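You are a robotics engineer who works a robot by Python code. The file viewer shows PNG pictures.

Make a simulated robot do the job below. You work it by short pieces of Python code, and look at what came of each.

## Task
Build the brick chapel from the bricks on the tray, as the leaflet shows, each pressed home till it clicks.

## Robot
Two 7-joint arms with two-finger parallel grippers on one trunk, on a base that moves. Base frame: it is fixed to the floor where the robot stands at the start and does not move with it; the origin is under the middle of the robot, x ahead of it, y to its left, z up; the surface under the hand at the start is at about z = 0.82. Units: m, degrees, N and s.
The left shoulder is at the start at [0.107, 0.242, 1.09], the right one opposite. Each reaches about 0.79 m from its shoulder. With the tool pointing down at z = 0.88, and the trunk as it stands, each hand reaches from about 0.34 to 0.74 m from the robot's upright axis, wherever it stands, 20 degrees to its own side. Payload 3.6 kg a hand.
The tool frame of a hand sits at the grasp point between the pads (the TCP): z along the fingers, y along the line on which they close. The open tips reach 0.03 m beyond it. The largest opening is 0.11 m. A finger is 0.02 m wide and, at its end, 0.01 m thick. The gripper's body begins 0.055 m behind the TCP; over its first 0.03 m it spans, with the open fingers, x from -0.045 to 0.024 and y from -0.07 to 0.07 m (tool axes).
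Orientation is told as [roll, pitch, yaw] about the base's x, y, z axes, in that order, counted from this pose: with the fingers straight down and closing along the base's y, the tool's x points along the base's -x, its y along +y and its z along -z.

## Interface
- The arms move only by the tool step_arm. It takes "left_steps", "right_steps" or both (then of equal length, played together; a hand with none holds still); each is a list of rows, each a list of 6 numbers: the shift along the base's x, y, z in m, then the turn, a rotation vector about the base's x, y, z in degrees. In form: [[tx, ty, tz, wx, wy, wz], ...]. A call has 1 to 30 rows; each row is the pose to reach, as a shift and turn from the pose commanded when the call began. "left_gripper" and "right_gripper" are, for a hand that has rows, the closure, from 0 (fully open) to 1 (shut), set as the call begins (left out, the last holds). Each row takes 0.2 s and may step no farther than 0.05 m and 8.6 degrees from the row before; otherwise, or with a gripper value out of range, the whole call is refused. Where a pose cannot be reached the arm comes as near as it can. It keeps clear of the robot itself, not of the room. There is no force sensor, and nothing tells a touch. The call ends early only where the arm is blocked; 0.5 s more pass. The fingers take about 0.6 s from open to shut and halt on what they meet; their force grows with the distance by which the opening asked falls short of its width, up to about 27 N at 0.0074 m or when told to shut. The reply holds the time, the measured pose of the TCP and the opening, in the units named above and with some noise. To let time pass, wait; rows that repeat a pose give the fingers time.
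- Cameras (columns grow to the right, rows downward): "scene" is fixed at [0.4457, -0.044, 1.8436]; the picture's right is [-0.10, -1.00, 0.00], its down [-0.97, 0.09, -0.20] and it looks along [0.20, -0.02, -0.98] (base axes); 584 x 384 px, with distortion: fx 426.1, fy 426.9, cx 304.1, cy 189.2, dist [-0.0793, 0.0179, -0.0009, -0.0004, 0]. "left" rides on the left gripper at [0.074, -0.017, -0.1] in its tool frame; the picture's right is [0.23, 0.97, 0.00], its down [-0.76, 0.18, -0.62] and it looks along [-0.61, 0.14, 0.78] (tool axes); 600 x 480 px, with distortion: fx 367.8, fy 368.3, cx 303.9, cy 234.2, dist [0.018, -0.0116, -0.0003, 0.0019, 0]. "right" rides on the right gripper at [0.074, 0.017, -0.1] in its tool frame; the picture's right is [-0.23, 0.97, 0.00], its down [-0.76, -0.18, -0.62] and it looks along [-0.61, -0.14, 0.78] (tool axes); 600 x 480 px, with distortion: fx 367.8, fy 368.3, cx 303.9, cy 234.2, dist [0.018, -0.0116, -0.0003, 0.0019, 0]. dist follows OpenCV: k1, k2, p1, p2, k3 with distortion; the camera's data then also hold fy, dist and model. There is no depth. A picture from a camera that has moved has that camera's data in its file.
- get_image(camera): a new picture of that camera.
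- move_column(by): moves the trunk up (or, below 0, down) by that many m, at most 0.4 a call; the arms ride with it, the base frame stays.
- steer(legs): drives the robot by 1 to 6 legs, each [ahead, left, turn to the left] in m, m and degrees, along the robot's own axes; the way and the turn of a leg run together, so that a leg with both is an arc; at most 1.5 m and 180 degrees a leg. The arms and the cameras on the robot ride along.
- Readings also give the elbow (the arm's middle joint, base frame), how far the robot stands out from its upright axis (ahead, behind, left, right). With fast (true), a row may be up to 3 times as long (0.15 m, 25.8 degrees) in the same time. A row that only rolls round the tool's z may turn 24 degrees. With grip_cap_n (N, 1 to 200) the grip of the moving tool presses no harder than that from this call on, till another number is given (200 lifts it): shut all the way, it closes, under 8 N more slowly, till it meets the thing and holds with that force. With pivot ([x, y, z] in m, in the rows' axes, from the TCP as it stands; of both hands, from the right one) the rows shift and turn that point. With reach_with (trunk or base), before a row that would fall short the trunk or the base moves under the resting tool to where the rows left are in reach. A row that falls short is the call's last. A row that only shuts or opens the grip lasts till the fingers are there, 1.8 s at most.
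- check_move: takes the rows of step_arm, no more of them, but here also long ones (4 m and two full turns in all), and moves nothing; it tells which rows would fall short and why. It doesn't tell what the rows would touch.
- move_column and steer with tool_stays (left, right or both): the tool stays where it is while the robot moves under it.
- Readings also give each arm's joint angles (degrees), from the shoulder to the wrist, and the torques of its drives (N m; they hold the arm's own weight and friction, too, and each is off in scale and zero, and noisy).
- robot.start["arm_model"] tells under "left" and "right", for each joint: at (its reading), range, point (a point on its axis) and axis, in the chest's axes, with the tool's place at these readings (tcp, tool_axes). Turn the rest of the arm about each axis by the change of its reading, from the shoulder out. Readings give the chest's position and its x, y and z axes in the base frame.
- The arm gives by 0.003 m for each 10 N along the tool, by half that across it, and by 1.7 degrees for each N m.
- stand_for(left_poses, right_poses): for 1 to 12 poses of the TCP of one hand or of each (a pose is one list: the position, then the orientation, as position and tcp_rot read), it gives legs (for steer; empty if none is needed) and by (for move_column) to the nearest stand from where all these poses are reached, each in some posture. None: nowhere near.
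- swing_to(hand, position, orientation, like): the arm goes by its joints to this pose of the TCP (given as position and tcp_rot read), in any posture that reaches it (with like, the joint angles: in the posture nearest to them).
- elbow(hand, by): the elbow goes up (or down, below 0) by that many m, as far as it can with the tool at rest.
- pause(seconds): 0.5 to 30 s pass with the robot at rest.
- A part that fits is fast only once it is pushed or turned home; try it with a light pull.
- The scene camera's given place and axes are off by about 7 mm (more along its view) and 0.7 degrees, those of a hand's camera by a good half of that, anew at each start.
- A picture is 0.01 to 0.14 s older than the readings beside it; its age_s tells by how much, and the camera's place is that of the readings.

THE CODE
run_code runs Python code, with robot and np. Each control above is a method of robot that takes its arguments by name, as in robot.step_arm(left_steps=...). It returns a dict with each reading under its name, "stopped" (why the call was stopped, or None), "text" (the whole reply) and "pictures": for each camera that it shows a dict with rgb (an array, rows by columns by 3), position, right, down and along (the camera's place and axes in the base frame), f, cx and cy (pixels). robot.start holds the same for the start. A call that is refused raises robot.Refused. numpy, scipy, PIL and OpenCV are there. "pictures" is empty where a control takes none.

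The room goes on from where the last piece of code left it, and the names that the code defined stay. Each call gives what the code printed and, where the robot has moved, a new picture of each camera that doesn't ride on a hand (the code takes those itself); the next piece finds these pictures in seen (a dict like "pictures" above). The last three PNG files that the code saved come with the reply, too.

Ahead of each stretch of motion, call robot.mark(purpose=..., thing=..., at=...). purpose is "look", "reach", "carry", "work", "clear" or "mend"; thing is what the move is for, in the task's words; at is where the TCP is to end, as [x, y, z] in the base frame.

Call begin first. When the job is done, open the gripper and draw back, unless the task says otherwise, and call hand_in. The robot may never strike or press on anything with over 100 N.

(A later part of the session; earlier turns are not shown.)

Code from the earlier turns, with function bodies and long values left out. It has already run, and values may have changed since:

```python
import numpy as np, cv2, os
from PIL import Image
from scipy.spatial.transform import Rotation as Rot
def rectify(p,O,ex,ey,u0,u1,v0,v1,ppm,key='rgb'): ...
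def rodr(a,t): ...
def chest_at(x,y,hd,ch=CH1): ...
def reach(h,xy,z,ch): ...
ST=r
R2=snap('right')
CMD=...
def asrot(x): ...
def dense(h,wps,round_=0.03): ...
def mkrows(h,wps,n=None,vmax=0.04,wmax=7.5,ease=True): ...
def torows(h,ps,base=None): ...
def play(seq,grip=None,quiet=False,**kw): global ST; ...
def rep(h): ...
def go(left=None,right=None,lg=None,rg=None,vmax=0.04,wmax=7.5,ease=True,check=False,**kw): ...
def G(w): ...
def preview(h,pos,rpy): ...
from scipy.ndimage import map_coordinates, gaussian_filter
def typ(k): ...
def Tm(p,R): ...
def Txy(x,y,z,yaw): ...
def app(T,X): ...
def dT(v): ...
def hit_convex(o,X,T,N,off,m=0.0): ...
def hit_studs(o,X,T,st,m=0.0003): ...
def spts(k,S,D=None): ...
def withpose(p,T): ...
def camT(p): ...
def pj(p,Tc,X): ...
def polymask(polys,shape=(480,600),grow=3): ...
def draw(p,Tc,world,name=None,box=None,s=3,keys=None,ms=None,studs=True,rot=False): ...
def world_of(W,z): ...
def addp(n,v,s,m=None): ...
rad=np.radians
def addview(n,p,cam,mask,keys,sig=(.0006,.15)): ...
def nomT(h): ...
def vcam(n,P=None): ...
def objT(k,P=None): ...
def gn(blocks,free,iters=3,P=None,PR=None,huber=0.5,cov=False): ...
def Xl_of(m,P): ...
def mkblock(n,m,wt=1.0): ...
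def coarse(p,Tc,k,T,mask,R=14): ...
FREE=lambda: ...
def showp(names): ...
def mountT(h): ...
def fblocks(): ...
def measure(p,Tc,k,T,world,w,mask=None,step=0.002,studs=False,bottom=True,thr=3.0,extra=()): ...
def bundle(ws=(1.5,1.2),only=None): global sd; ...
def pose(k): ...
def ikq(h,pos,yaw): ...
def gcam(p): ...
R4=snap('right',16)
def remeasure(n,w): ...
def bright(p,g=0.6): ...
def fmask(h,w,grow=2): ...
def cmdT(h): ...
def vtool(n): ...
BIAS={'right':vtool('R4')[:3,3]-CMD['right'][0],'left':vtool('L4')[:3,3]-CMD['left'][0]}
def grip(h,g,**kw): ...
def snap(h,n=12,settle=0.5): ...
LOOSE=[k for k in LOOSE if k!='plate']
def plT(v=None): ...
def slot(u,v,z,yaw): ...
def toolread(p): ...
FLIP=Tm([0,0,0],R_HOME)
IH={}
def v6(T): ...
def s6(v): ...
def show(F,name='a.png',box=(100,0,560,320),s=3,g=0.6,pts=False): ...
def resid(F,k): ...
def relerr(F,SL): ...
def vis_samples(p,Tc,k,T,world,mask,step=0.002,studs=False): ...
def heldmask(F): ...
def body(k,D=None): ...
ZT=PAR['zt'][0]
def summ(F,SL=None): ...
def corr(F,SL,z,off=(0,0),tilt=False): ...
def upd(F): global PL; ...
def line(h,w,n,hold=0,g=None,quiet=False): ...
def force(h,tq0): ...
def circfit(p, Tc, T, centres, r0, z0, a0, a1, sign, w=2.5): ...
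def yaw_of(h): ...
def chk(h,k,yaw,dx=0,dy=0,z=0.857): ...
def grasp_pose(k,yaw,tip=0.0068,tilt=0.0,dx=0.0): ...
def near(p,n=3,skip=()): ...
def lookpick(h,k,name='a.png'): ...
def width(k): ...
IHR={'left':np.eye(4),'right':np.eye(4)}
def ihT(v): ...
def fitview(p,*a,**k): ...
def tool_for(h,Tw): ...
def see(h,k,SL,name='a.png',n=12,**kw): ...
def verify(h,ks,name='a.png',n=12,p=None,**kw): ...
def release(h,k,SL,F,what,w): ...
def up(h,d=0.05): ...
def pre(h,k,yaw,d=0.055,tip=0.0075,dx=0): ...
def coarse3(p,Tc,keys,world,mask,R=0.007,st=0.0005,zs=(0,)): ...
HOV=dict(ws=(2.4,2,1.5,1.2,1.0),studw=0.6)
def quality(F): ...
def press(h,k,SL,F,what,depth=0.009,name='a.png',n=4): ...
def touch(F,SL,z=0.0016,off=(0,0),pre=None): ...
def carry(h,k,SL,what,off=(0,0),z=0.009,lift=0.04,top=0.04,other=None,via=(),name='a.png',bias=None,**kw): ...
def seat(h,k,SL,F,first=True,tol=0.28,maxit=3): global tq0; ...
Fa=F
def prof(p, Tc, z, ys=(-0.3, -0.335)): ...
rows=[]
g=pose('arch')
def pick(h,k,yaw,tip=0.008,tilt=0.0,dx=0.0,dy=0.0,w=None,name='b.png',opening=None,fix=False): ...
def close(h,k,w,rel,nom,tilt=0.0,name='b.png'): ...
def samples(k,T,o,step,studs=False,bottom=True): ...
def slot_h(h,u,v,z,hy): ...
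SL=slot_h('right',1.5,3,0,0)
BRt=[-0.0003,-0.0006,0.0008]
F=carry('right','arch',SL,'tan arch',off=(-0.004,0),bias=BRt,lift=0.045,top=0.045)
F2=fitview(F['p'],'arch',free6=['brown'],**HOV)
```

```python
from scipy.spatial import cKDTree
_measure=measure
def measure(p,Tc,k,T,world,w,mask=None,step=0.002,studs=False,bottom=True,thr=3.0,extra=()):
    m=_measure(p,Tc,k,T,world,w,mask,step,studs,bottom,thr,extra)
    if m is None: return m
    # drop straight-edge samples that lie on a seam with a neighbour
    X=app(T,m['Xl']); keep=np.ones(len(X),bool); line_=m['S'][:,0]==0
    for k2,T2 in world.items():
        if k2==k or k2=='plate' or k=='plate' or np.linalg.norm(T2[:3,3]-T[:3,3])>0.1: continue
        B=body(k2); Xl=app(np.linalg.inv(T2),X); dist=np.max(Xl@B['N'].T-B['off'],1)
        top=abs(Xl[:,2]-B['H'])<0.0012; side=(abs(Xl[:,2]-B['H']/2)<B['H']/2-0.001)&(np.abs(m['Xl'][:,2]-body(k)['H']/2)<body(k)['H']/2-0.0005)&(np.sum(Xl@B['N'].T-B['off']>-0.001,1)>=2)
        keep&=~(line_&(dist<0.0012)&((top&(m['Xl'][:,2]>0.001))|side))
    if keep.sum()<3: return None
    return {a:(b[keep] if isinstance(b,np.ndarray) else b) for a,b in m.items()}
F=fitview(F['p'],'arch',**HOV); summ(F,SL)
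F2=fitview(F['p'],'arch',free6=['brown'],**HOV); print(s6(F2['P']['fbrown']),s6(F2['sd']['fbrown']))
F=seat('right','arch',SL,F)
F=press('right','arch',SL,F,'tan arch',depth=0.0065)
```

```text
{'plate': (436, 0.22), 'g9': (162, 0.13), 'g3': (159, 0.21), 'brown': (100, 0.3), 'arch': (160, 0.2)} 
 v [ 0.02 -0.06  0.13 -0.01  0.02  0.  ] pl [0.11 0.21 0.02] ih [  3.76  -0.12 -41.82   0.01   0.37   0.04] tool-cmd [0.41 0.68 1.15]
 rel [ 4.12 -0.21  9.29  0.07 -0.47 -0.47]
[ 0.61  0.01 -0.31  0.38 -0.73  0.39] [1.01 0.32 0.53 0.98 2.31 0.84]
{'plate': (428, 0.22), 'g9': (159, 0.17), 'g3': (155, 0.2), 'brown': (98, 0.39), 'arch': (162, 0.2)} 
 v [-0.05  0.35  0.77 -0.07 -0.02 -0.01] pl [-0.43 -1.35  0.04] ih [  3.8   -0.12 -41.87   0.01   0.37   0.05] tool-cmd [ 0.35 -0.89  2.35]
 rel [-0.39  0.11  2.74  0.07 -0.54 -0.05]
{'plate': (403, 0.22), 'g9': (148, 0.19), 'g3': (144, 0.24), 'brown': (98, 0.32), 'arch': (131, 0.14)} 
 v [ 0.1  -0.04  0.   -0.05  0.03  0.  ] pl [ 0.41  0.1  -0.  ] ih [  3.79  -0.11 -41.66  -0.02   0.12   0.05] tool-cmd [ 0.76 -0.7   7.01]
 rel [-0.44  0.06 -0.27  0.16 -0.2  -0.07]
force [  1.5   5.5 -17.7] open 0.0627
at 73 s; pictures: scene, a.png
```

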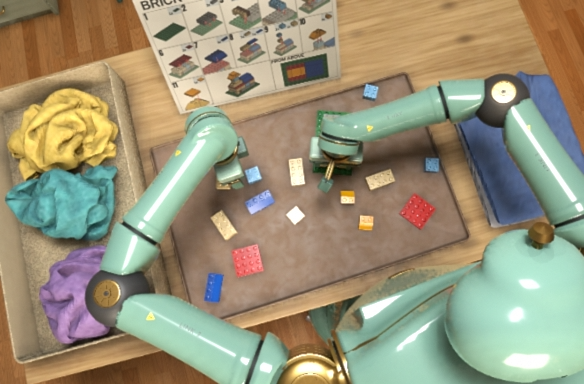

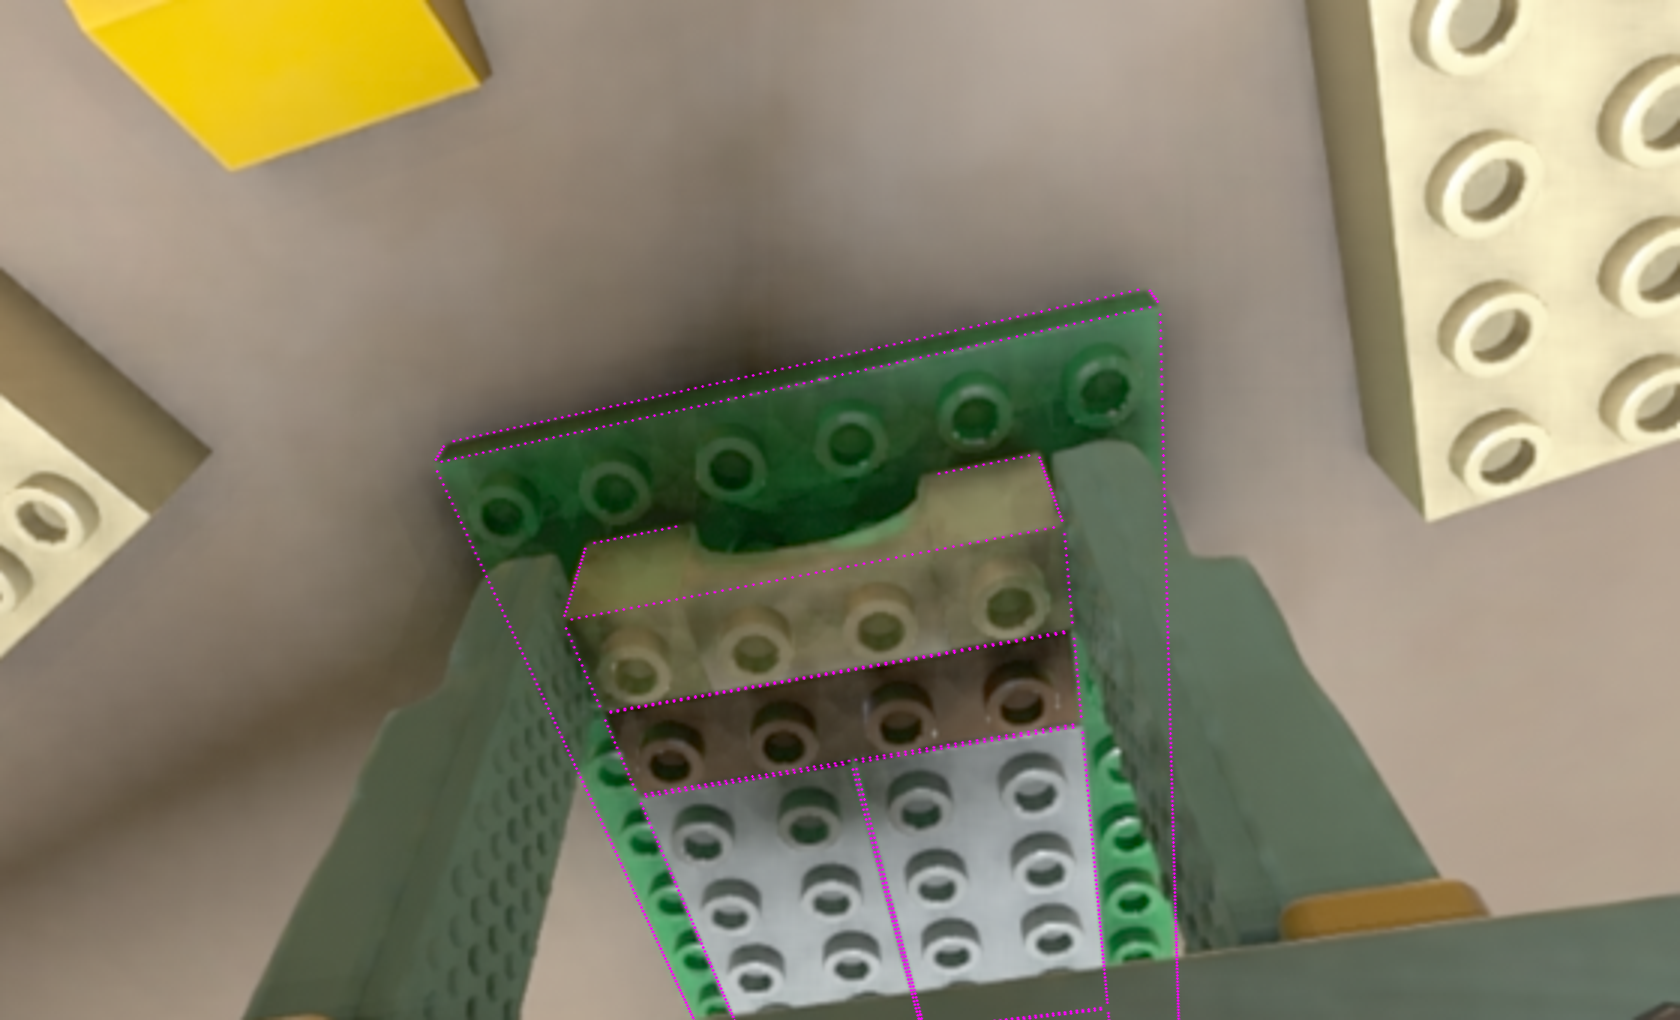

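```python
release('right','arch',SL,F,'tan arch',0.076)
y=pose('b2')[2]
robot.mark(purpose='reach',thing='light blue 2x2 brick',at=list(grasp_pose('b2',y)[0]))
go(right=[up('right',0.04),pre('right','b2',y,d=0.05)])
F=lookpick('right','b2',None); show(F,'a.png',box=(40,0,600,340),s=3)
def topview(F,c,z,half=0.05,name='b.png',fing=None):
    im=rectify(withpose(bright(F['p']),F['Tc']),np.array([c[0],c[1],ZT+z]),np.array([0,-1.,0]),np.array([1.,0,0]),-half,half,-half,half,8000)
    if fing:
        yaw,w,dx,dy=fing; Rz=Rot.from_euler('z',yaw,degrees=True)
        for s in (-1,1):
            X=Rz.apply([(dx+a,dy+s*b,0) for a,b in ((-.01,w/2),(.01,w/2),(.01,w/2+.01),(-.01,w/2+.01))])
            cv2.polylines(im,[np.c_[(half-X[:,1])*8000,(half-X[:,0])*8000].astype(np.int32)],True,(255,0,255),2)
    Image.fromarray(im).save(name)
topview(F,pose('b2'),0.0105,fing=(pose('b2')[2],0.041,-0.001,0))
```

```text
right t 76.3 pos [0.8743, -0.2554, 0.9126] rot [-0.2, 0.0, -20.4] err mm [-1.6 -0.4  0.4] open 0.0767 q [98.8, 15.1, -109.4, 64.5, -106.2, 86.8, -123.1]
b2 {'b2': (239, 0.13), 't22': (110, 0.17)} shift [-0.04  0.19  0.26] tool-cmd [-0.04 -0.79  0.81]
at 76 s; pictures: scene, a.png, b.png
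```

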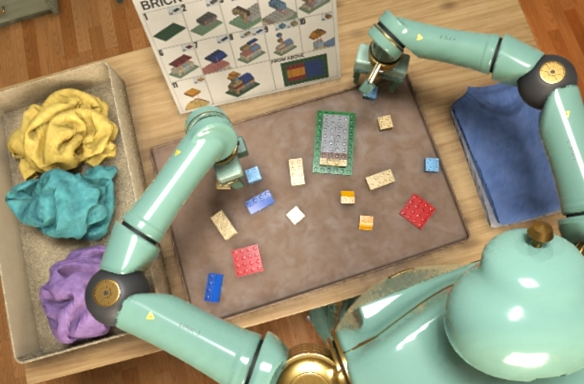

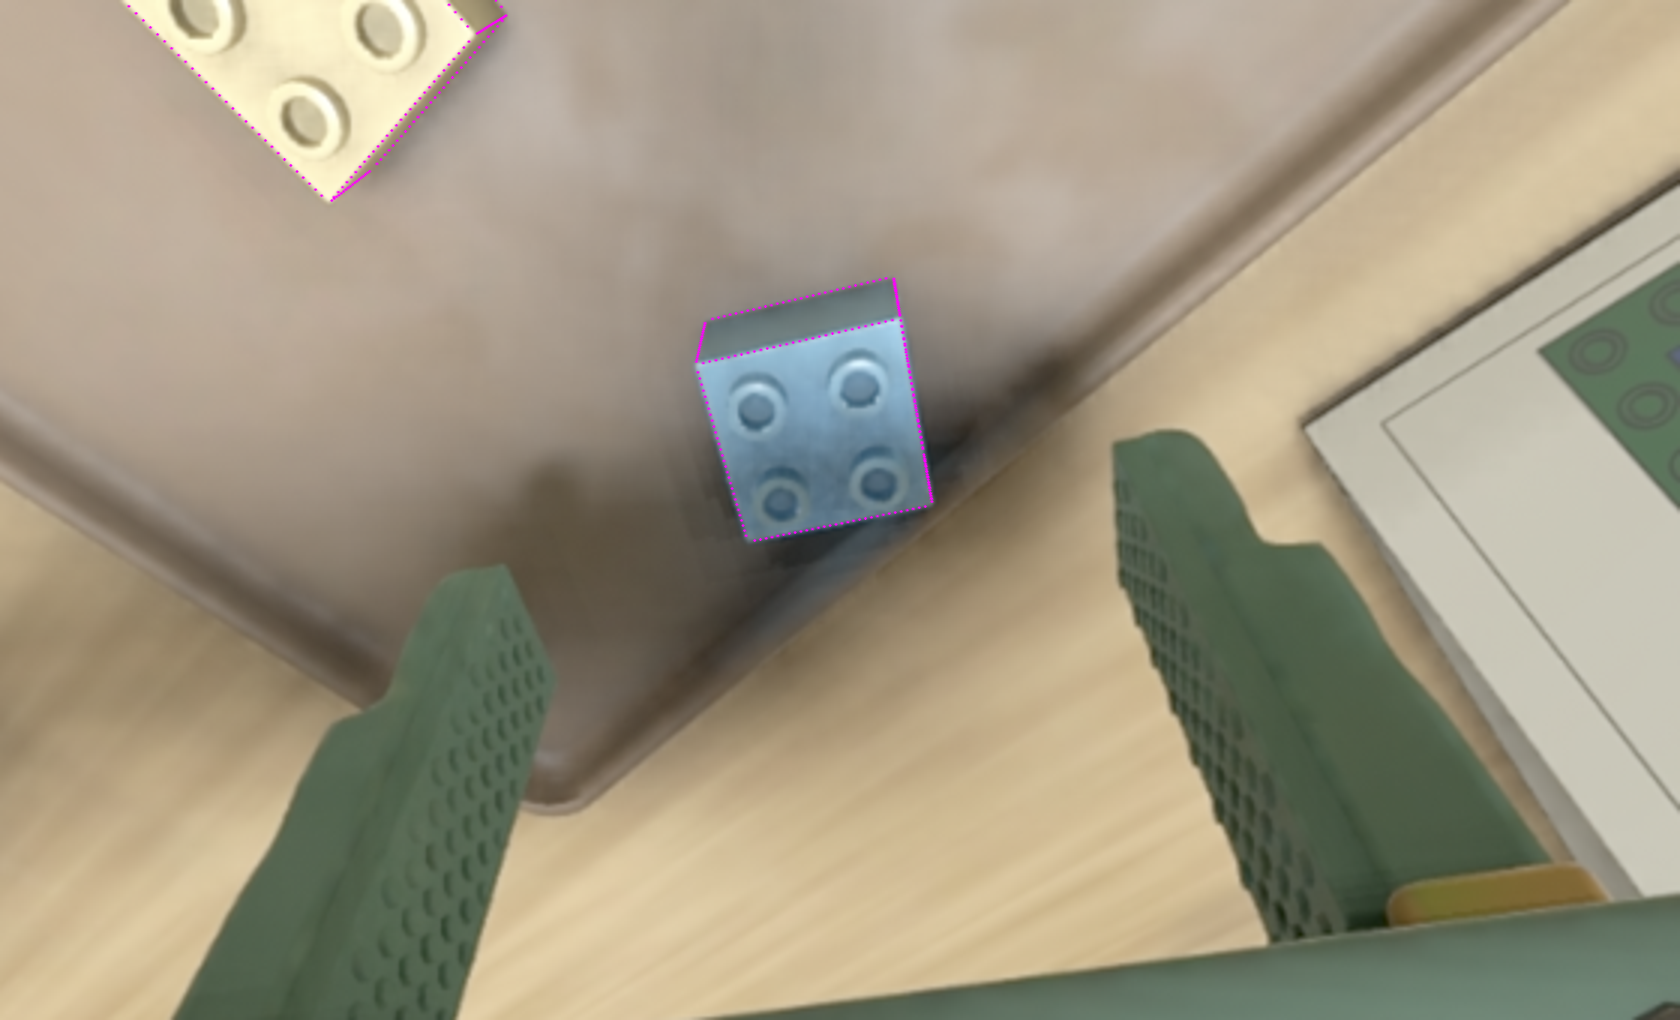

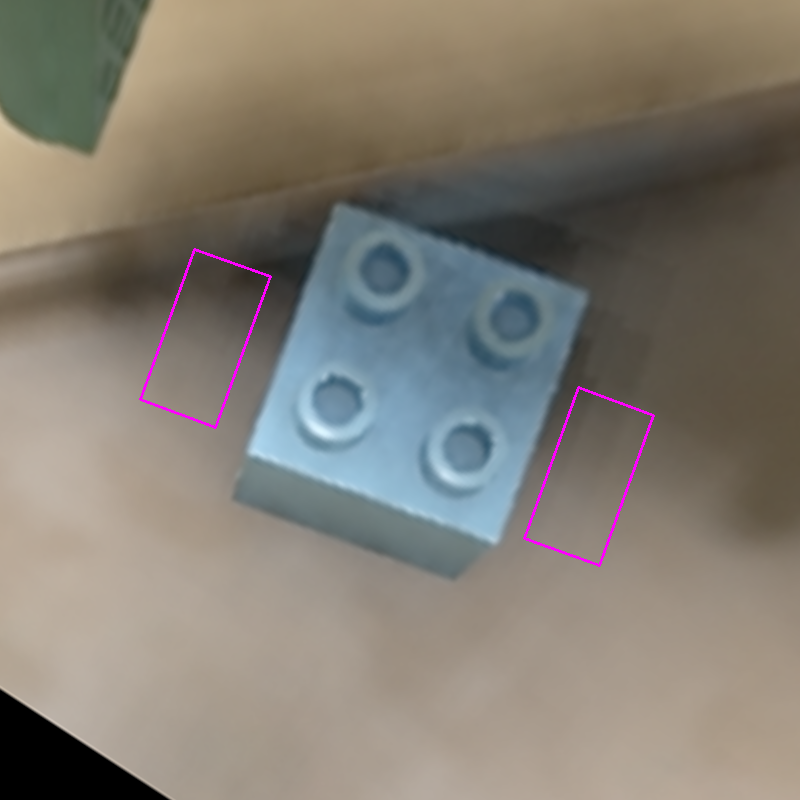

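```python
F=pick('right','b2',pose('b2')[2],tip=0.0095,dx=-0.002,opening=0.040)
H1=0.0192
SL=slot_h('right',6,2,H1,0)
F=carry('right','b2',SL,'light blue 2x2 brick',bias=BRt,lift=0.05,top=0.025,z=0.008)
```

```text
before closing {'b2': (231, 0.2), 't22': (155, 0.19)} in hand [  2.2    0.19 -39.36   0.19  -0.23   0.34] nominal [  2.    0.  -39.2   0.    0.    0. ]
right t 77.9 pos [0.873, -0.2541, 0.8636] rot [-0.2, 0.2, -19.7] err mm [-1.1 -0.7  0.2] open 0.0307 q [93.4, 13.2, -110.0, 60.6, -107.1, 82.3, -122.8]
held {'t22': (162, 0.25), 'b2': (158, 0.19)} [  2.4   -0.04 -39.11   0.03  -0.1   -0.03] over tray 1.17
right t 79.7 pos [0.767, -0.1682, 0.8989] rot [-0.1, 0.1, -10.3] err mm [-1.2  0.1  2. ] open 0.0307 q [97.0, 6.2, -108.2, 77.1, -111.8, 85.7, -110.0]
{'plate': (377, 0.17), 'g9': (182, 0.27), 'g3': (137, 0.26), 'g1': (67, 0.26), 'brown': (69, 0.27), 'b2': (148, 0.16)} 
 v [ 0.13 -0.02  1.09 -0.16 -0.01  0.  ] pl [0.53 0.01 0.06] ih [  2.53  -0.09 -39.1    0.     0.1    0.02] tool-cmd [-0.25 -0.72  1.57]
 rel [-0.24 -0.38  8.78 -0.15 -0.04 -0.2 ]
at 80 s; pictures: scene, b.png, a.png
```

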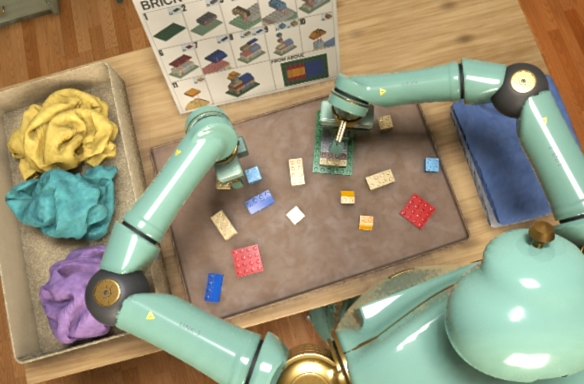

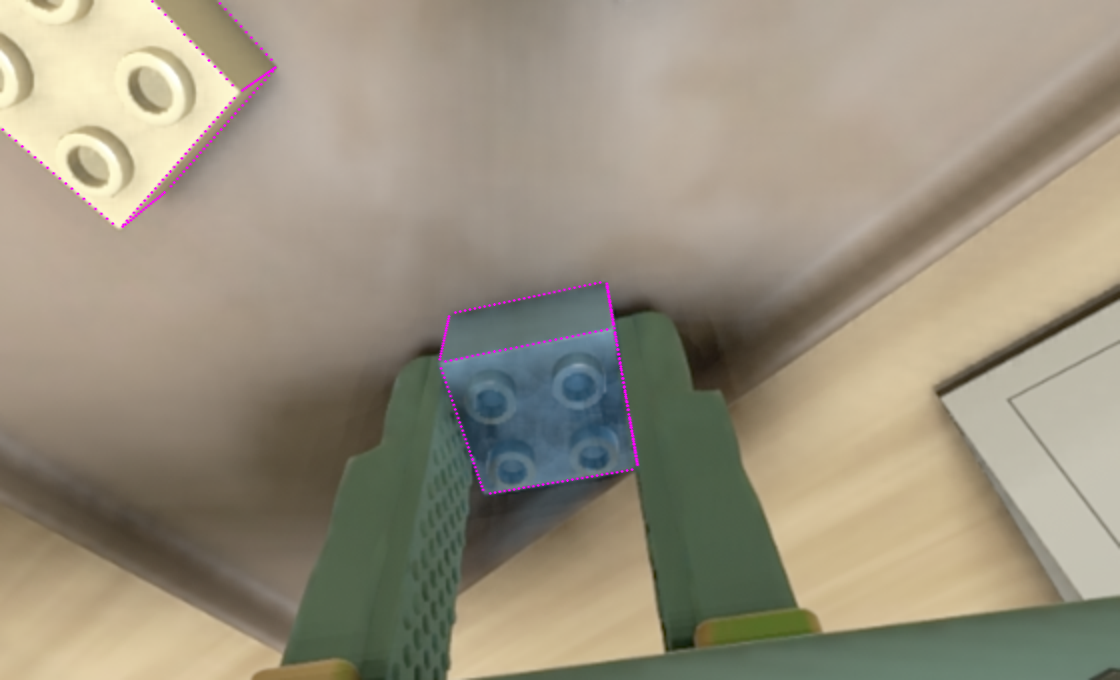

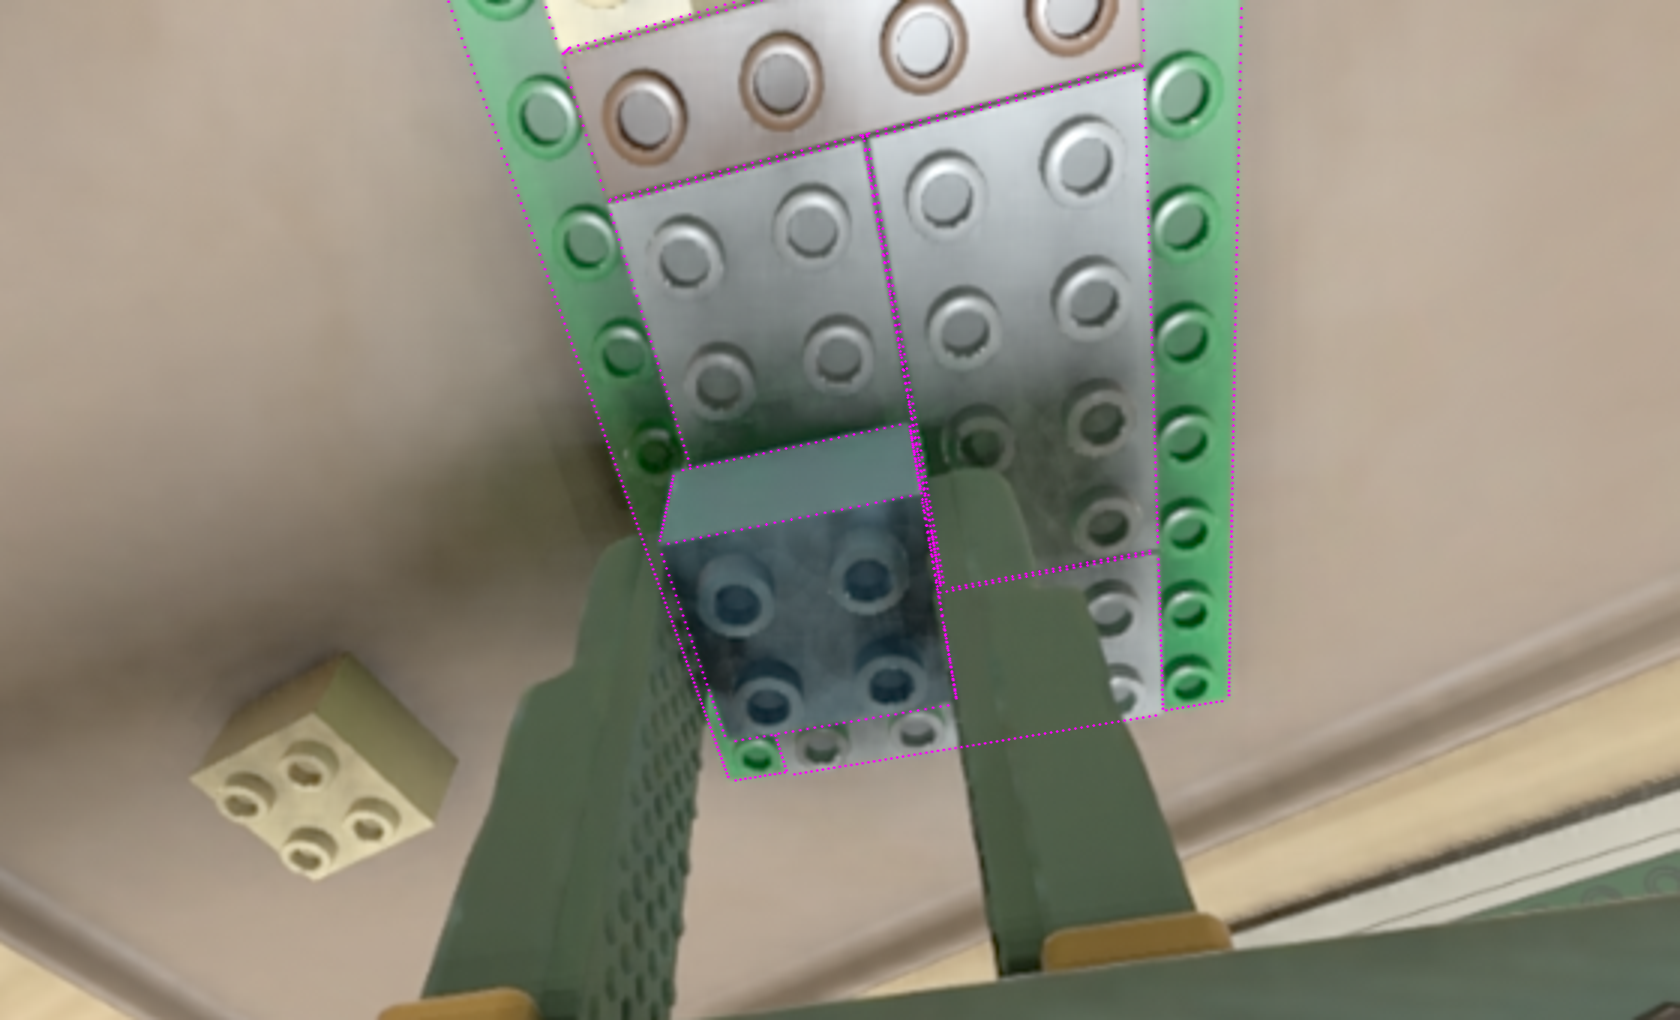

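```python
F=seat('right','b2',SL,F)
F=press('right','b2',SL,F,'light blue 2x2 brick',depth=0.008)
```

```text
{'plate': (374, 0.16), 'g9': (206, 0.31), 'g3': (135, 0.31), 'g1': (70, 0.27), 'brown': (69, 0.27), 'b2': (153, 0.18)} 
 v [-0.27 -0.1  -0.34 -0.1  -0.09  0.  ] pl [-0.98  0.57  0.03] ih [  2.58  -0.09 -39.19  -0.     0.12   0.03] tool-cmd [-1.06 -0.34  3.57]
 rel [ 0.19 -0.11  3.51 -0.1   0.04  0.18]
{'plate': (375, 0.15), 'g9': (194, 0.34), 'g3': (134, 0.28), 'g1': (73, 0.31), 'brown': (71, 0.23), 'b2': (150, 0.19)} 
 v [ 0.08 -0.04  0.12 -0.15 -0.02  0.  ] pl [0.33 0.09 0.07] ih [  2.56  -0.08 -39.15  -0.01   0.11   0.06] tool-cmd [-0.73 -0.27  8.95]
 rel [ 0.17 -0.07 -0.02  0.    0.02  0.12]
force [  2.9   2.5 -20.3] open 0.0307
at 82 s; pictures: scene, a.png
```

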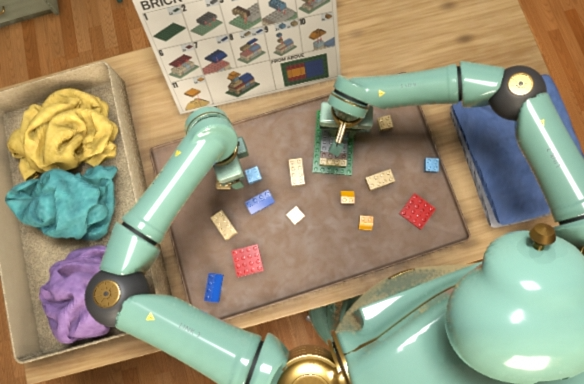

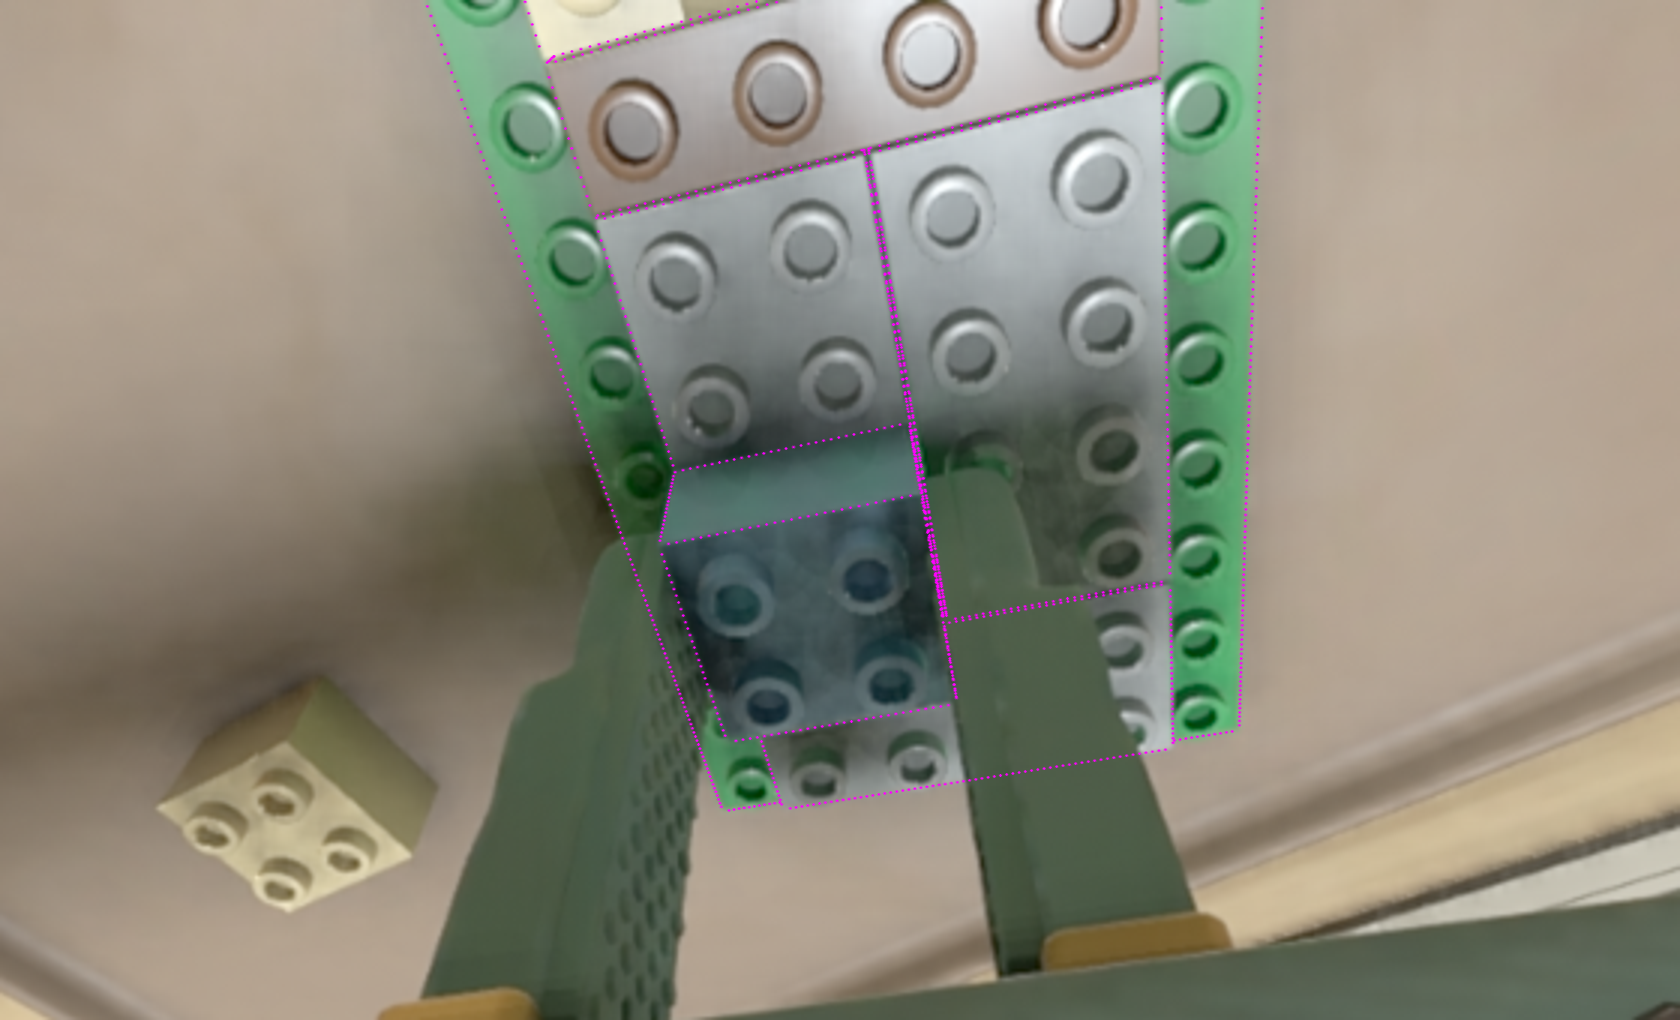

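```python
release('right','b2',SL,F,'light blue 2x2 brick',0.050)
y=pose('b1')[2]-90
robot.mark(purpose='reach',thing='light blue 2x2 brick',at=list(grasp_pose('b1',y)[0]))
go(right=[up('right',0.045),([0.66,-0.37,0.97],14)],left=[pre('left','b1',y)],lg=G(0.050),rg=G(0.080))
F=lookpick('left','b1',None)
F=pick('left','b1',pose('b1')[2]-90)
SL=slot_h('left',6,4,H1,-90)
F=carry('left','b1',SL,'light blue 2x2 brick',off=(0,0.004),bias=[-0.001,-0.0003,0.001],lift=0.06,top=0.04)
```

```text
left t 85.1 pos [0.691, 0.0539, 0.9196] rot [-0.1, 0.1, -76.1] err mm [-0.7  1.   2.4] open 0.0506 q [93.9, 47.5, -99.1, 102.9, 112.8, -94.2, -5.7]
right t 85.1 pos [0.6594, -0.3699, 0.9702] rot [-0.1, -0.1, 14.0] err mm [-0.6  0.1  0.2] open 0.0794 q [113.5, 45.3, -113.3, 134.2, -116.6, 87.8, -118.7]
b1 {'b1': (190, 0.18), 's1': (284, 0.17), 'otile': (126, 0.13), 't2': (202, 0.13)} shift [-0.17 -0.1   0.07] tool-cmd [-0.84 -0.52  1.13]
before closing {'b1': (189, 0.25), 's1': (252, 0.23), 't1': (143, 0.13)} in hand [  0.52   0.91 -38.37   0.11  -0.21  90.28] nominal [  0.    0.  -37.7   0.    0.   90. ]
left t 87.1 pos [0.6919, 0.0536, 0.8633] rot [-0.3, -0.1, -76.2] err mm [-0.4  0.3  1.7] open 0.0305 q [86.7, 45.6, -99.4, 98.9, 105.0, -88.2, -9.0]
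held {'s1': (313, 0.2), 't1': (134, 0.14), 'b1': (146, 0.34)} [  1.01   0.05 -37.22   0.    -0.41   0.01] over tray 0.65
left t 89.3 pos [0.7764, -0.1324, 0.8973] rot [-0.2, -0.3, -99.7] err mm [-1.  -0.5  1.5] open 0.0305 q [88.8, 12.5, -95.2, 77.0, 112.4, -97.0, -18.9]
{'plate': (599, 0.18), 'g9': (123, 0.62), 'g1': (95, 0.27), 'brown': (96, 0.21), 'arch': (159, 0.14), 'b2': (133, 0.34), 'b1': (148, 0.21)} 
 v [ 0.07 -0.07 -0.84  0.05 -0.12 -0.  ] pl [ 0.2  -0.33 -0.04] ih [  0.96   0.17 -37.04   0.    -0.34  -0.05] tool-cmd [-2.2  -0.41  1.55]
 rel [-1.44  3.77  9.73 -0.75  0.19  0.03]
at 89 s; pictures: scene, b.png, a.png
```

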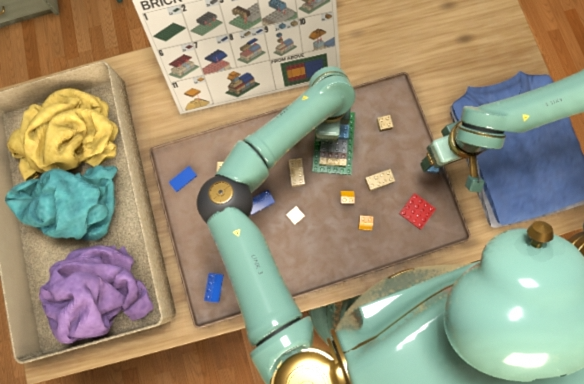

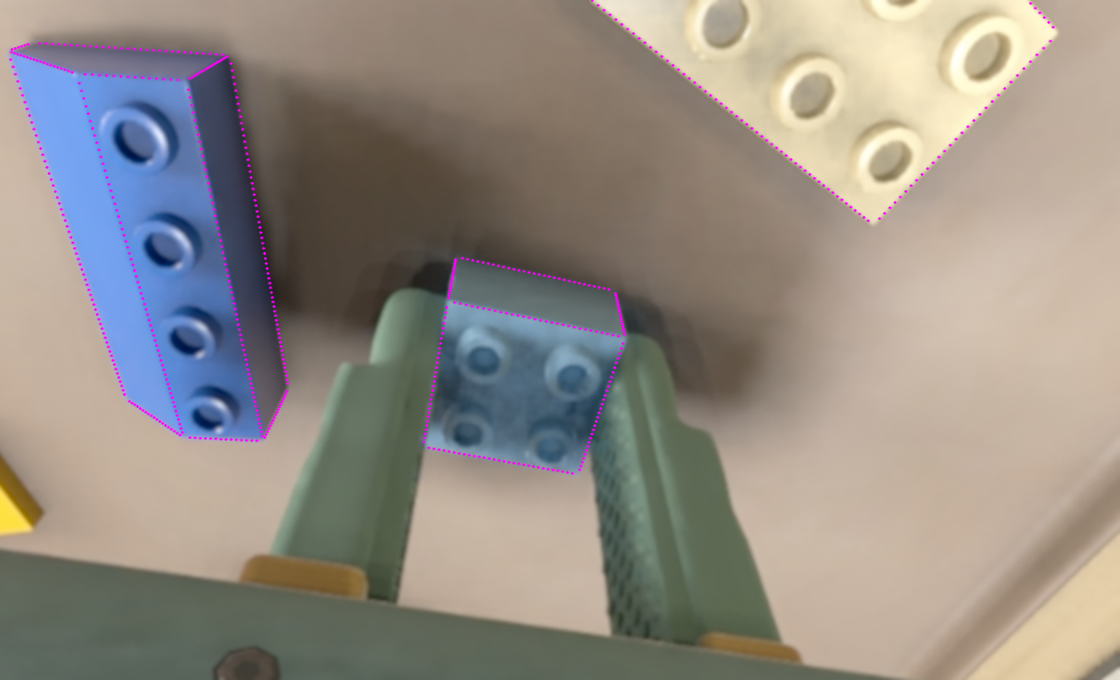

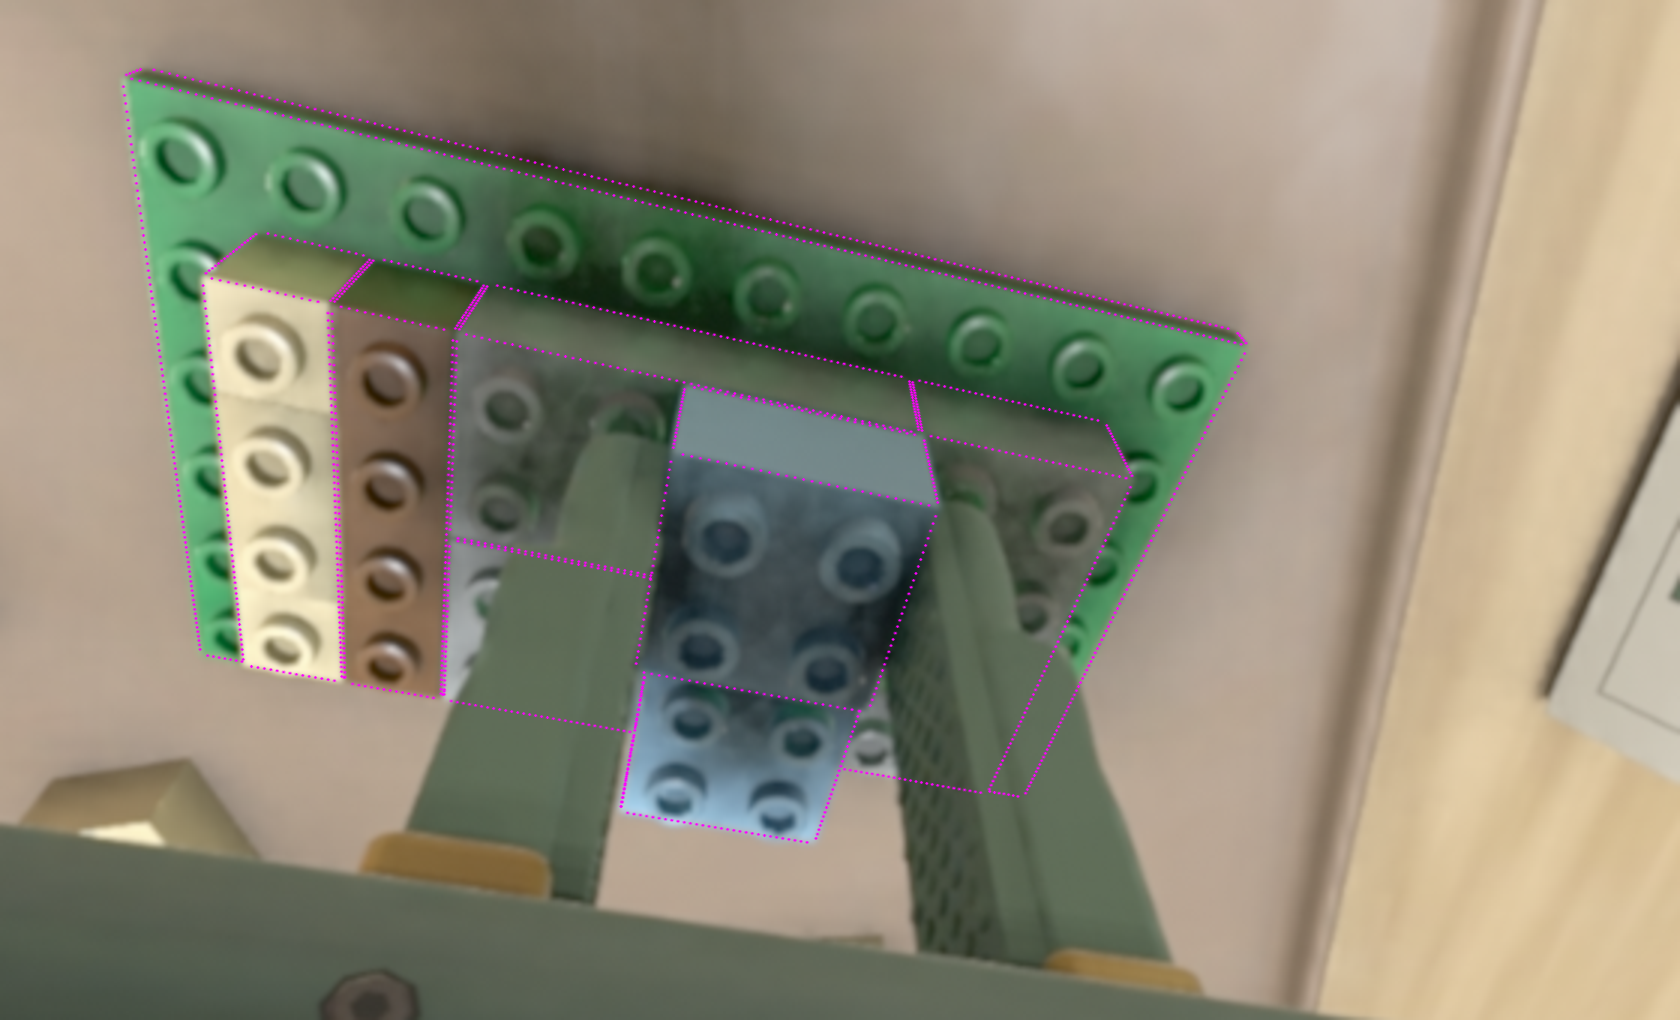

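```python
F=seat('left','b1',SL,F)
F=press('left','b1',SL,F,'light blue 2x2 brick',depth=0.008)
```

```text
{'plate': (586, 0.18), 'g9': (111, 0.44), 'g1': (108, 0.28), 'brown': (104, 0.26), 'arch': (160, 0.17), 'b2': (109, 0.26), 'b1': (147, 0.16)} 
 v [ 0.05  0.1  -0.94 -0.03  0.05  0.  ] pl [-0.43 -0.14  0.04] ih [  0.84   0.16 -36.92  -0.01  -0.22  -0.06] tool-cmd [-2.24 -0.5   3.45]
 rel [ 0.46  0.26  3.62 -0.57  0.08  0.07]
{'plate': (584, 0.18), 'g9': (108, 0.4), 'g1': (107, 0.29), 'brown': (104, 0.25), 'arch': (160, 0.16), 'b2': (104, 0.24), 'b1': (147, 0.15)} 
 v [-0.07 -0.05 -0.25 -0.02 -0.01  0.  ] pl [0.25 0.25 0.03] ih [  0.79   0.14 -36.83  -0.03  -0.2   -0.08] tool-cmd [-1.65 -0.28  1.49]
 rel [ 0.07 -0.1   3.   -0.58  0.08  0.04]
force [-2.3  0.5 -0.6]
{'plate': (585, 0.17), 'g9': (105, 0.25), 'g1': (98, 0.27), 'brown': (104, 0.25), 'arch': (160, 0.16), 'b2': (104, 0.25), 'b1': (130, 0.15)} 
 v [-0.13 -0.1  -0.49 -0.07  0.01 -0.  ] pl [ 0.48  0.43 -0.06] ih [  0.81   0.15 -36.63  -0.07  -0.38  -0.06] tool-cmd [-1.25  0.11  8.82]
 rel [ 0.07 -0.13  0.01 -0.72  0.01  0.09]
force [  1.8  -2.3 -19.1] open 0.0305
at 92 s; pictures: scene, a.png
```

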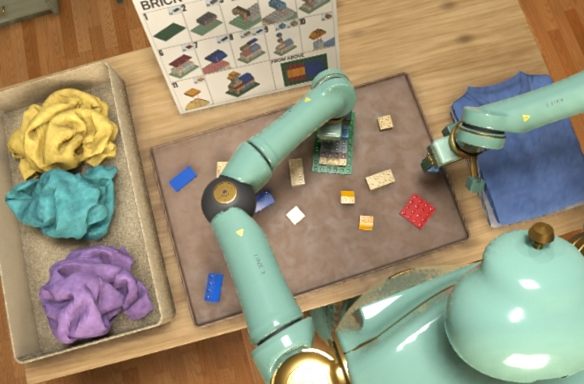

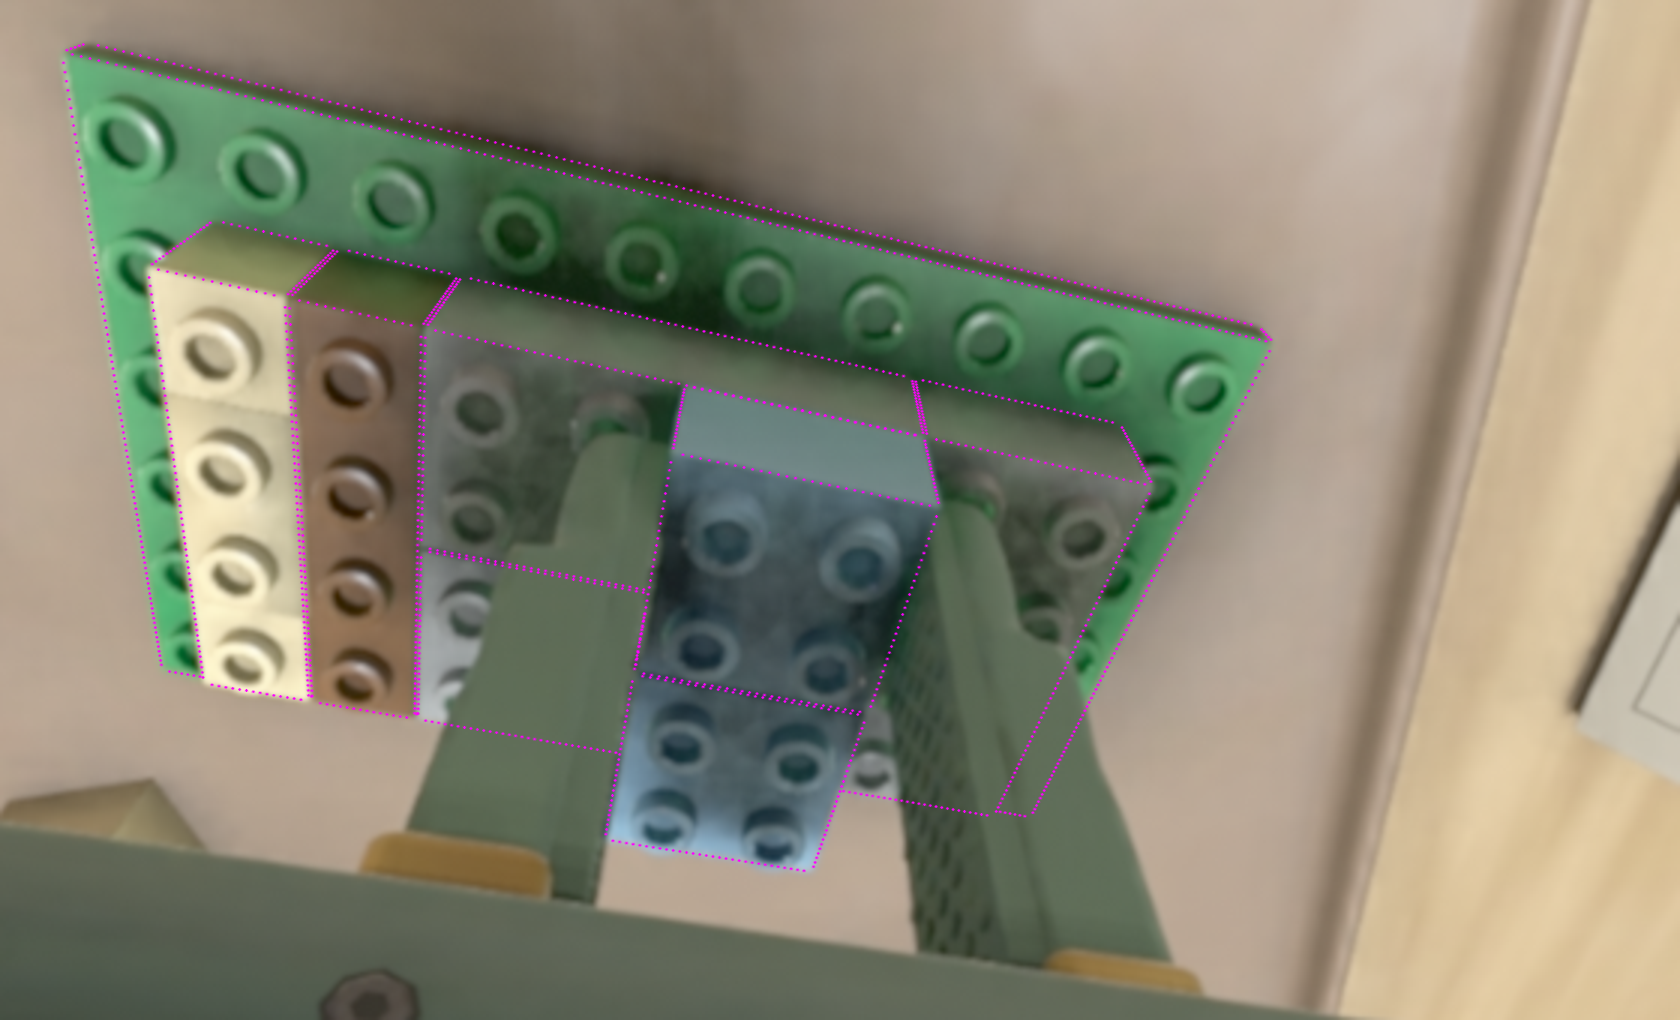

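```python
release('left','b1',SL,F,'light blue 2x2 brick',0.050)
y=pose('t2')[2]
robot.mark(purpose='reach',thing='tan 2x4 brick',at=list(grasp_pose('t2',y)[0]))
go(left=[up('left',0.035),pre('left','t2',y,d=0.06)],lg=G(0.082))
F=lookpick('left','t2',None)
F=pick('left','t2',pose('t2')[2])
SL=slot_h('left',4,3,H1,0); BL=[-0.0012,-0.0003,0.0012]
F=carry('left','t2',SL,'tan 2x4 brick',off=(-0.004,0),bias=BL,lift=0.06,top=0.038)
```

```text
left t 94.3 pos [0.6873, -0.0515, 0.9239] rot [-0.1, -0.2, -89.2] err mm [-1.   0.3  1.7] open 0.0818 q [93.9, 34.7, -99.0, 106.4, 112.6, -95.8, -1.6]
t2 {'t2': (310, 0.2), 'otile': (84, 0.06), 'o1': (78, 0.19)} shift [-0.09  0.08 -0.08] tool-cmd [-0.62 -0.46  2.07]
before closing {'t2': (287, 0.32), 'otile': (70, 0.18)} in hand [  0.05   0.41 -36.67   0.18   0.21   0.28] nominal [  0.    0.  -37.7   0.    0.   -0. ]
left t 96.1 pos [0.689, -0.0516, 0.8616] rot [-0.1, -0.1, -89.2] err mm [ 0.1 -0.3  1. ] open 0.0624 q [86.0, 33.2, -100.1, 102.0, 103.3, -90.6, -5.0]
held {'otile': (70, 0.16), 't2': (256, 0.33)} [  0.15   0.05 -36.85  -0.07   0.16   0.13] over tray 0.33
left t 99.1 pos [0.7376, -0.1461, 0.8975] rot [-0.4, -0.2, -10.2] err mm [-1.4  0.1  2.3] open 0.0624 q [97.4, 13.1, -108.5, 87.9, 114.4, -84.3, 74.9]
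{'plate': (386, 0.25), 'g1': (120, 0.32), 'brown': (101, 0.33), 'arch': (169, 0.21), 'b2': (107, 0.22), 'b1': (107, 0.29), 't2': (285, 0.18)} 
 v [ 0.14 -0.26 -1.34 -0.24  0.02 -0.  ] pl [ 0.73  0.89 -0.16] ih [  0.3    0.1  -37.    -0.12   0.27   0.19] tool-cmd [ 0.09 -0.34  2.13]
 rel [-3.03 -0.86  9.78 -0.18  0.12  0.05]
at 99 s; pictures: scene, b.png, a.png
```

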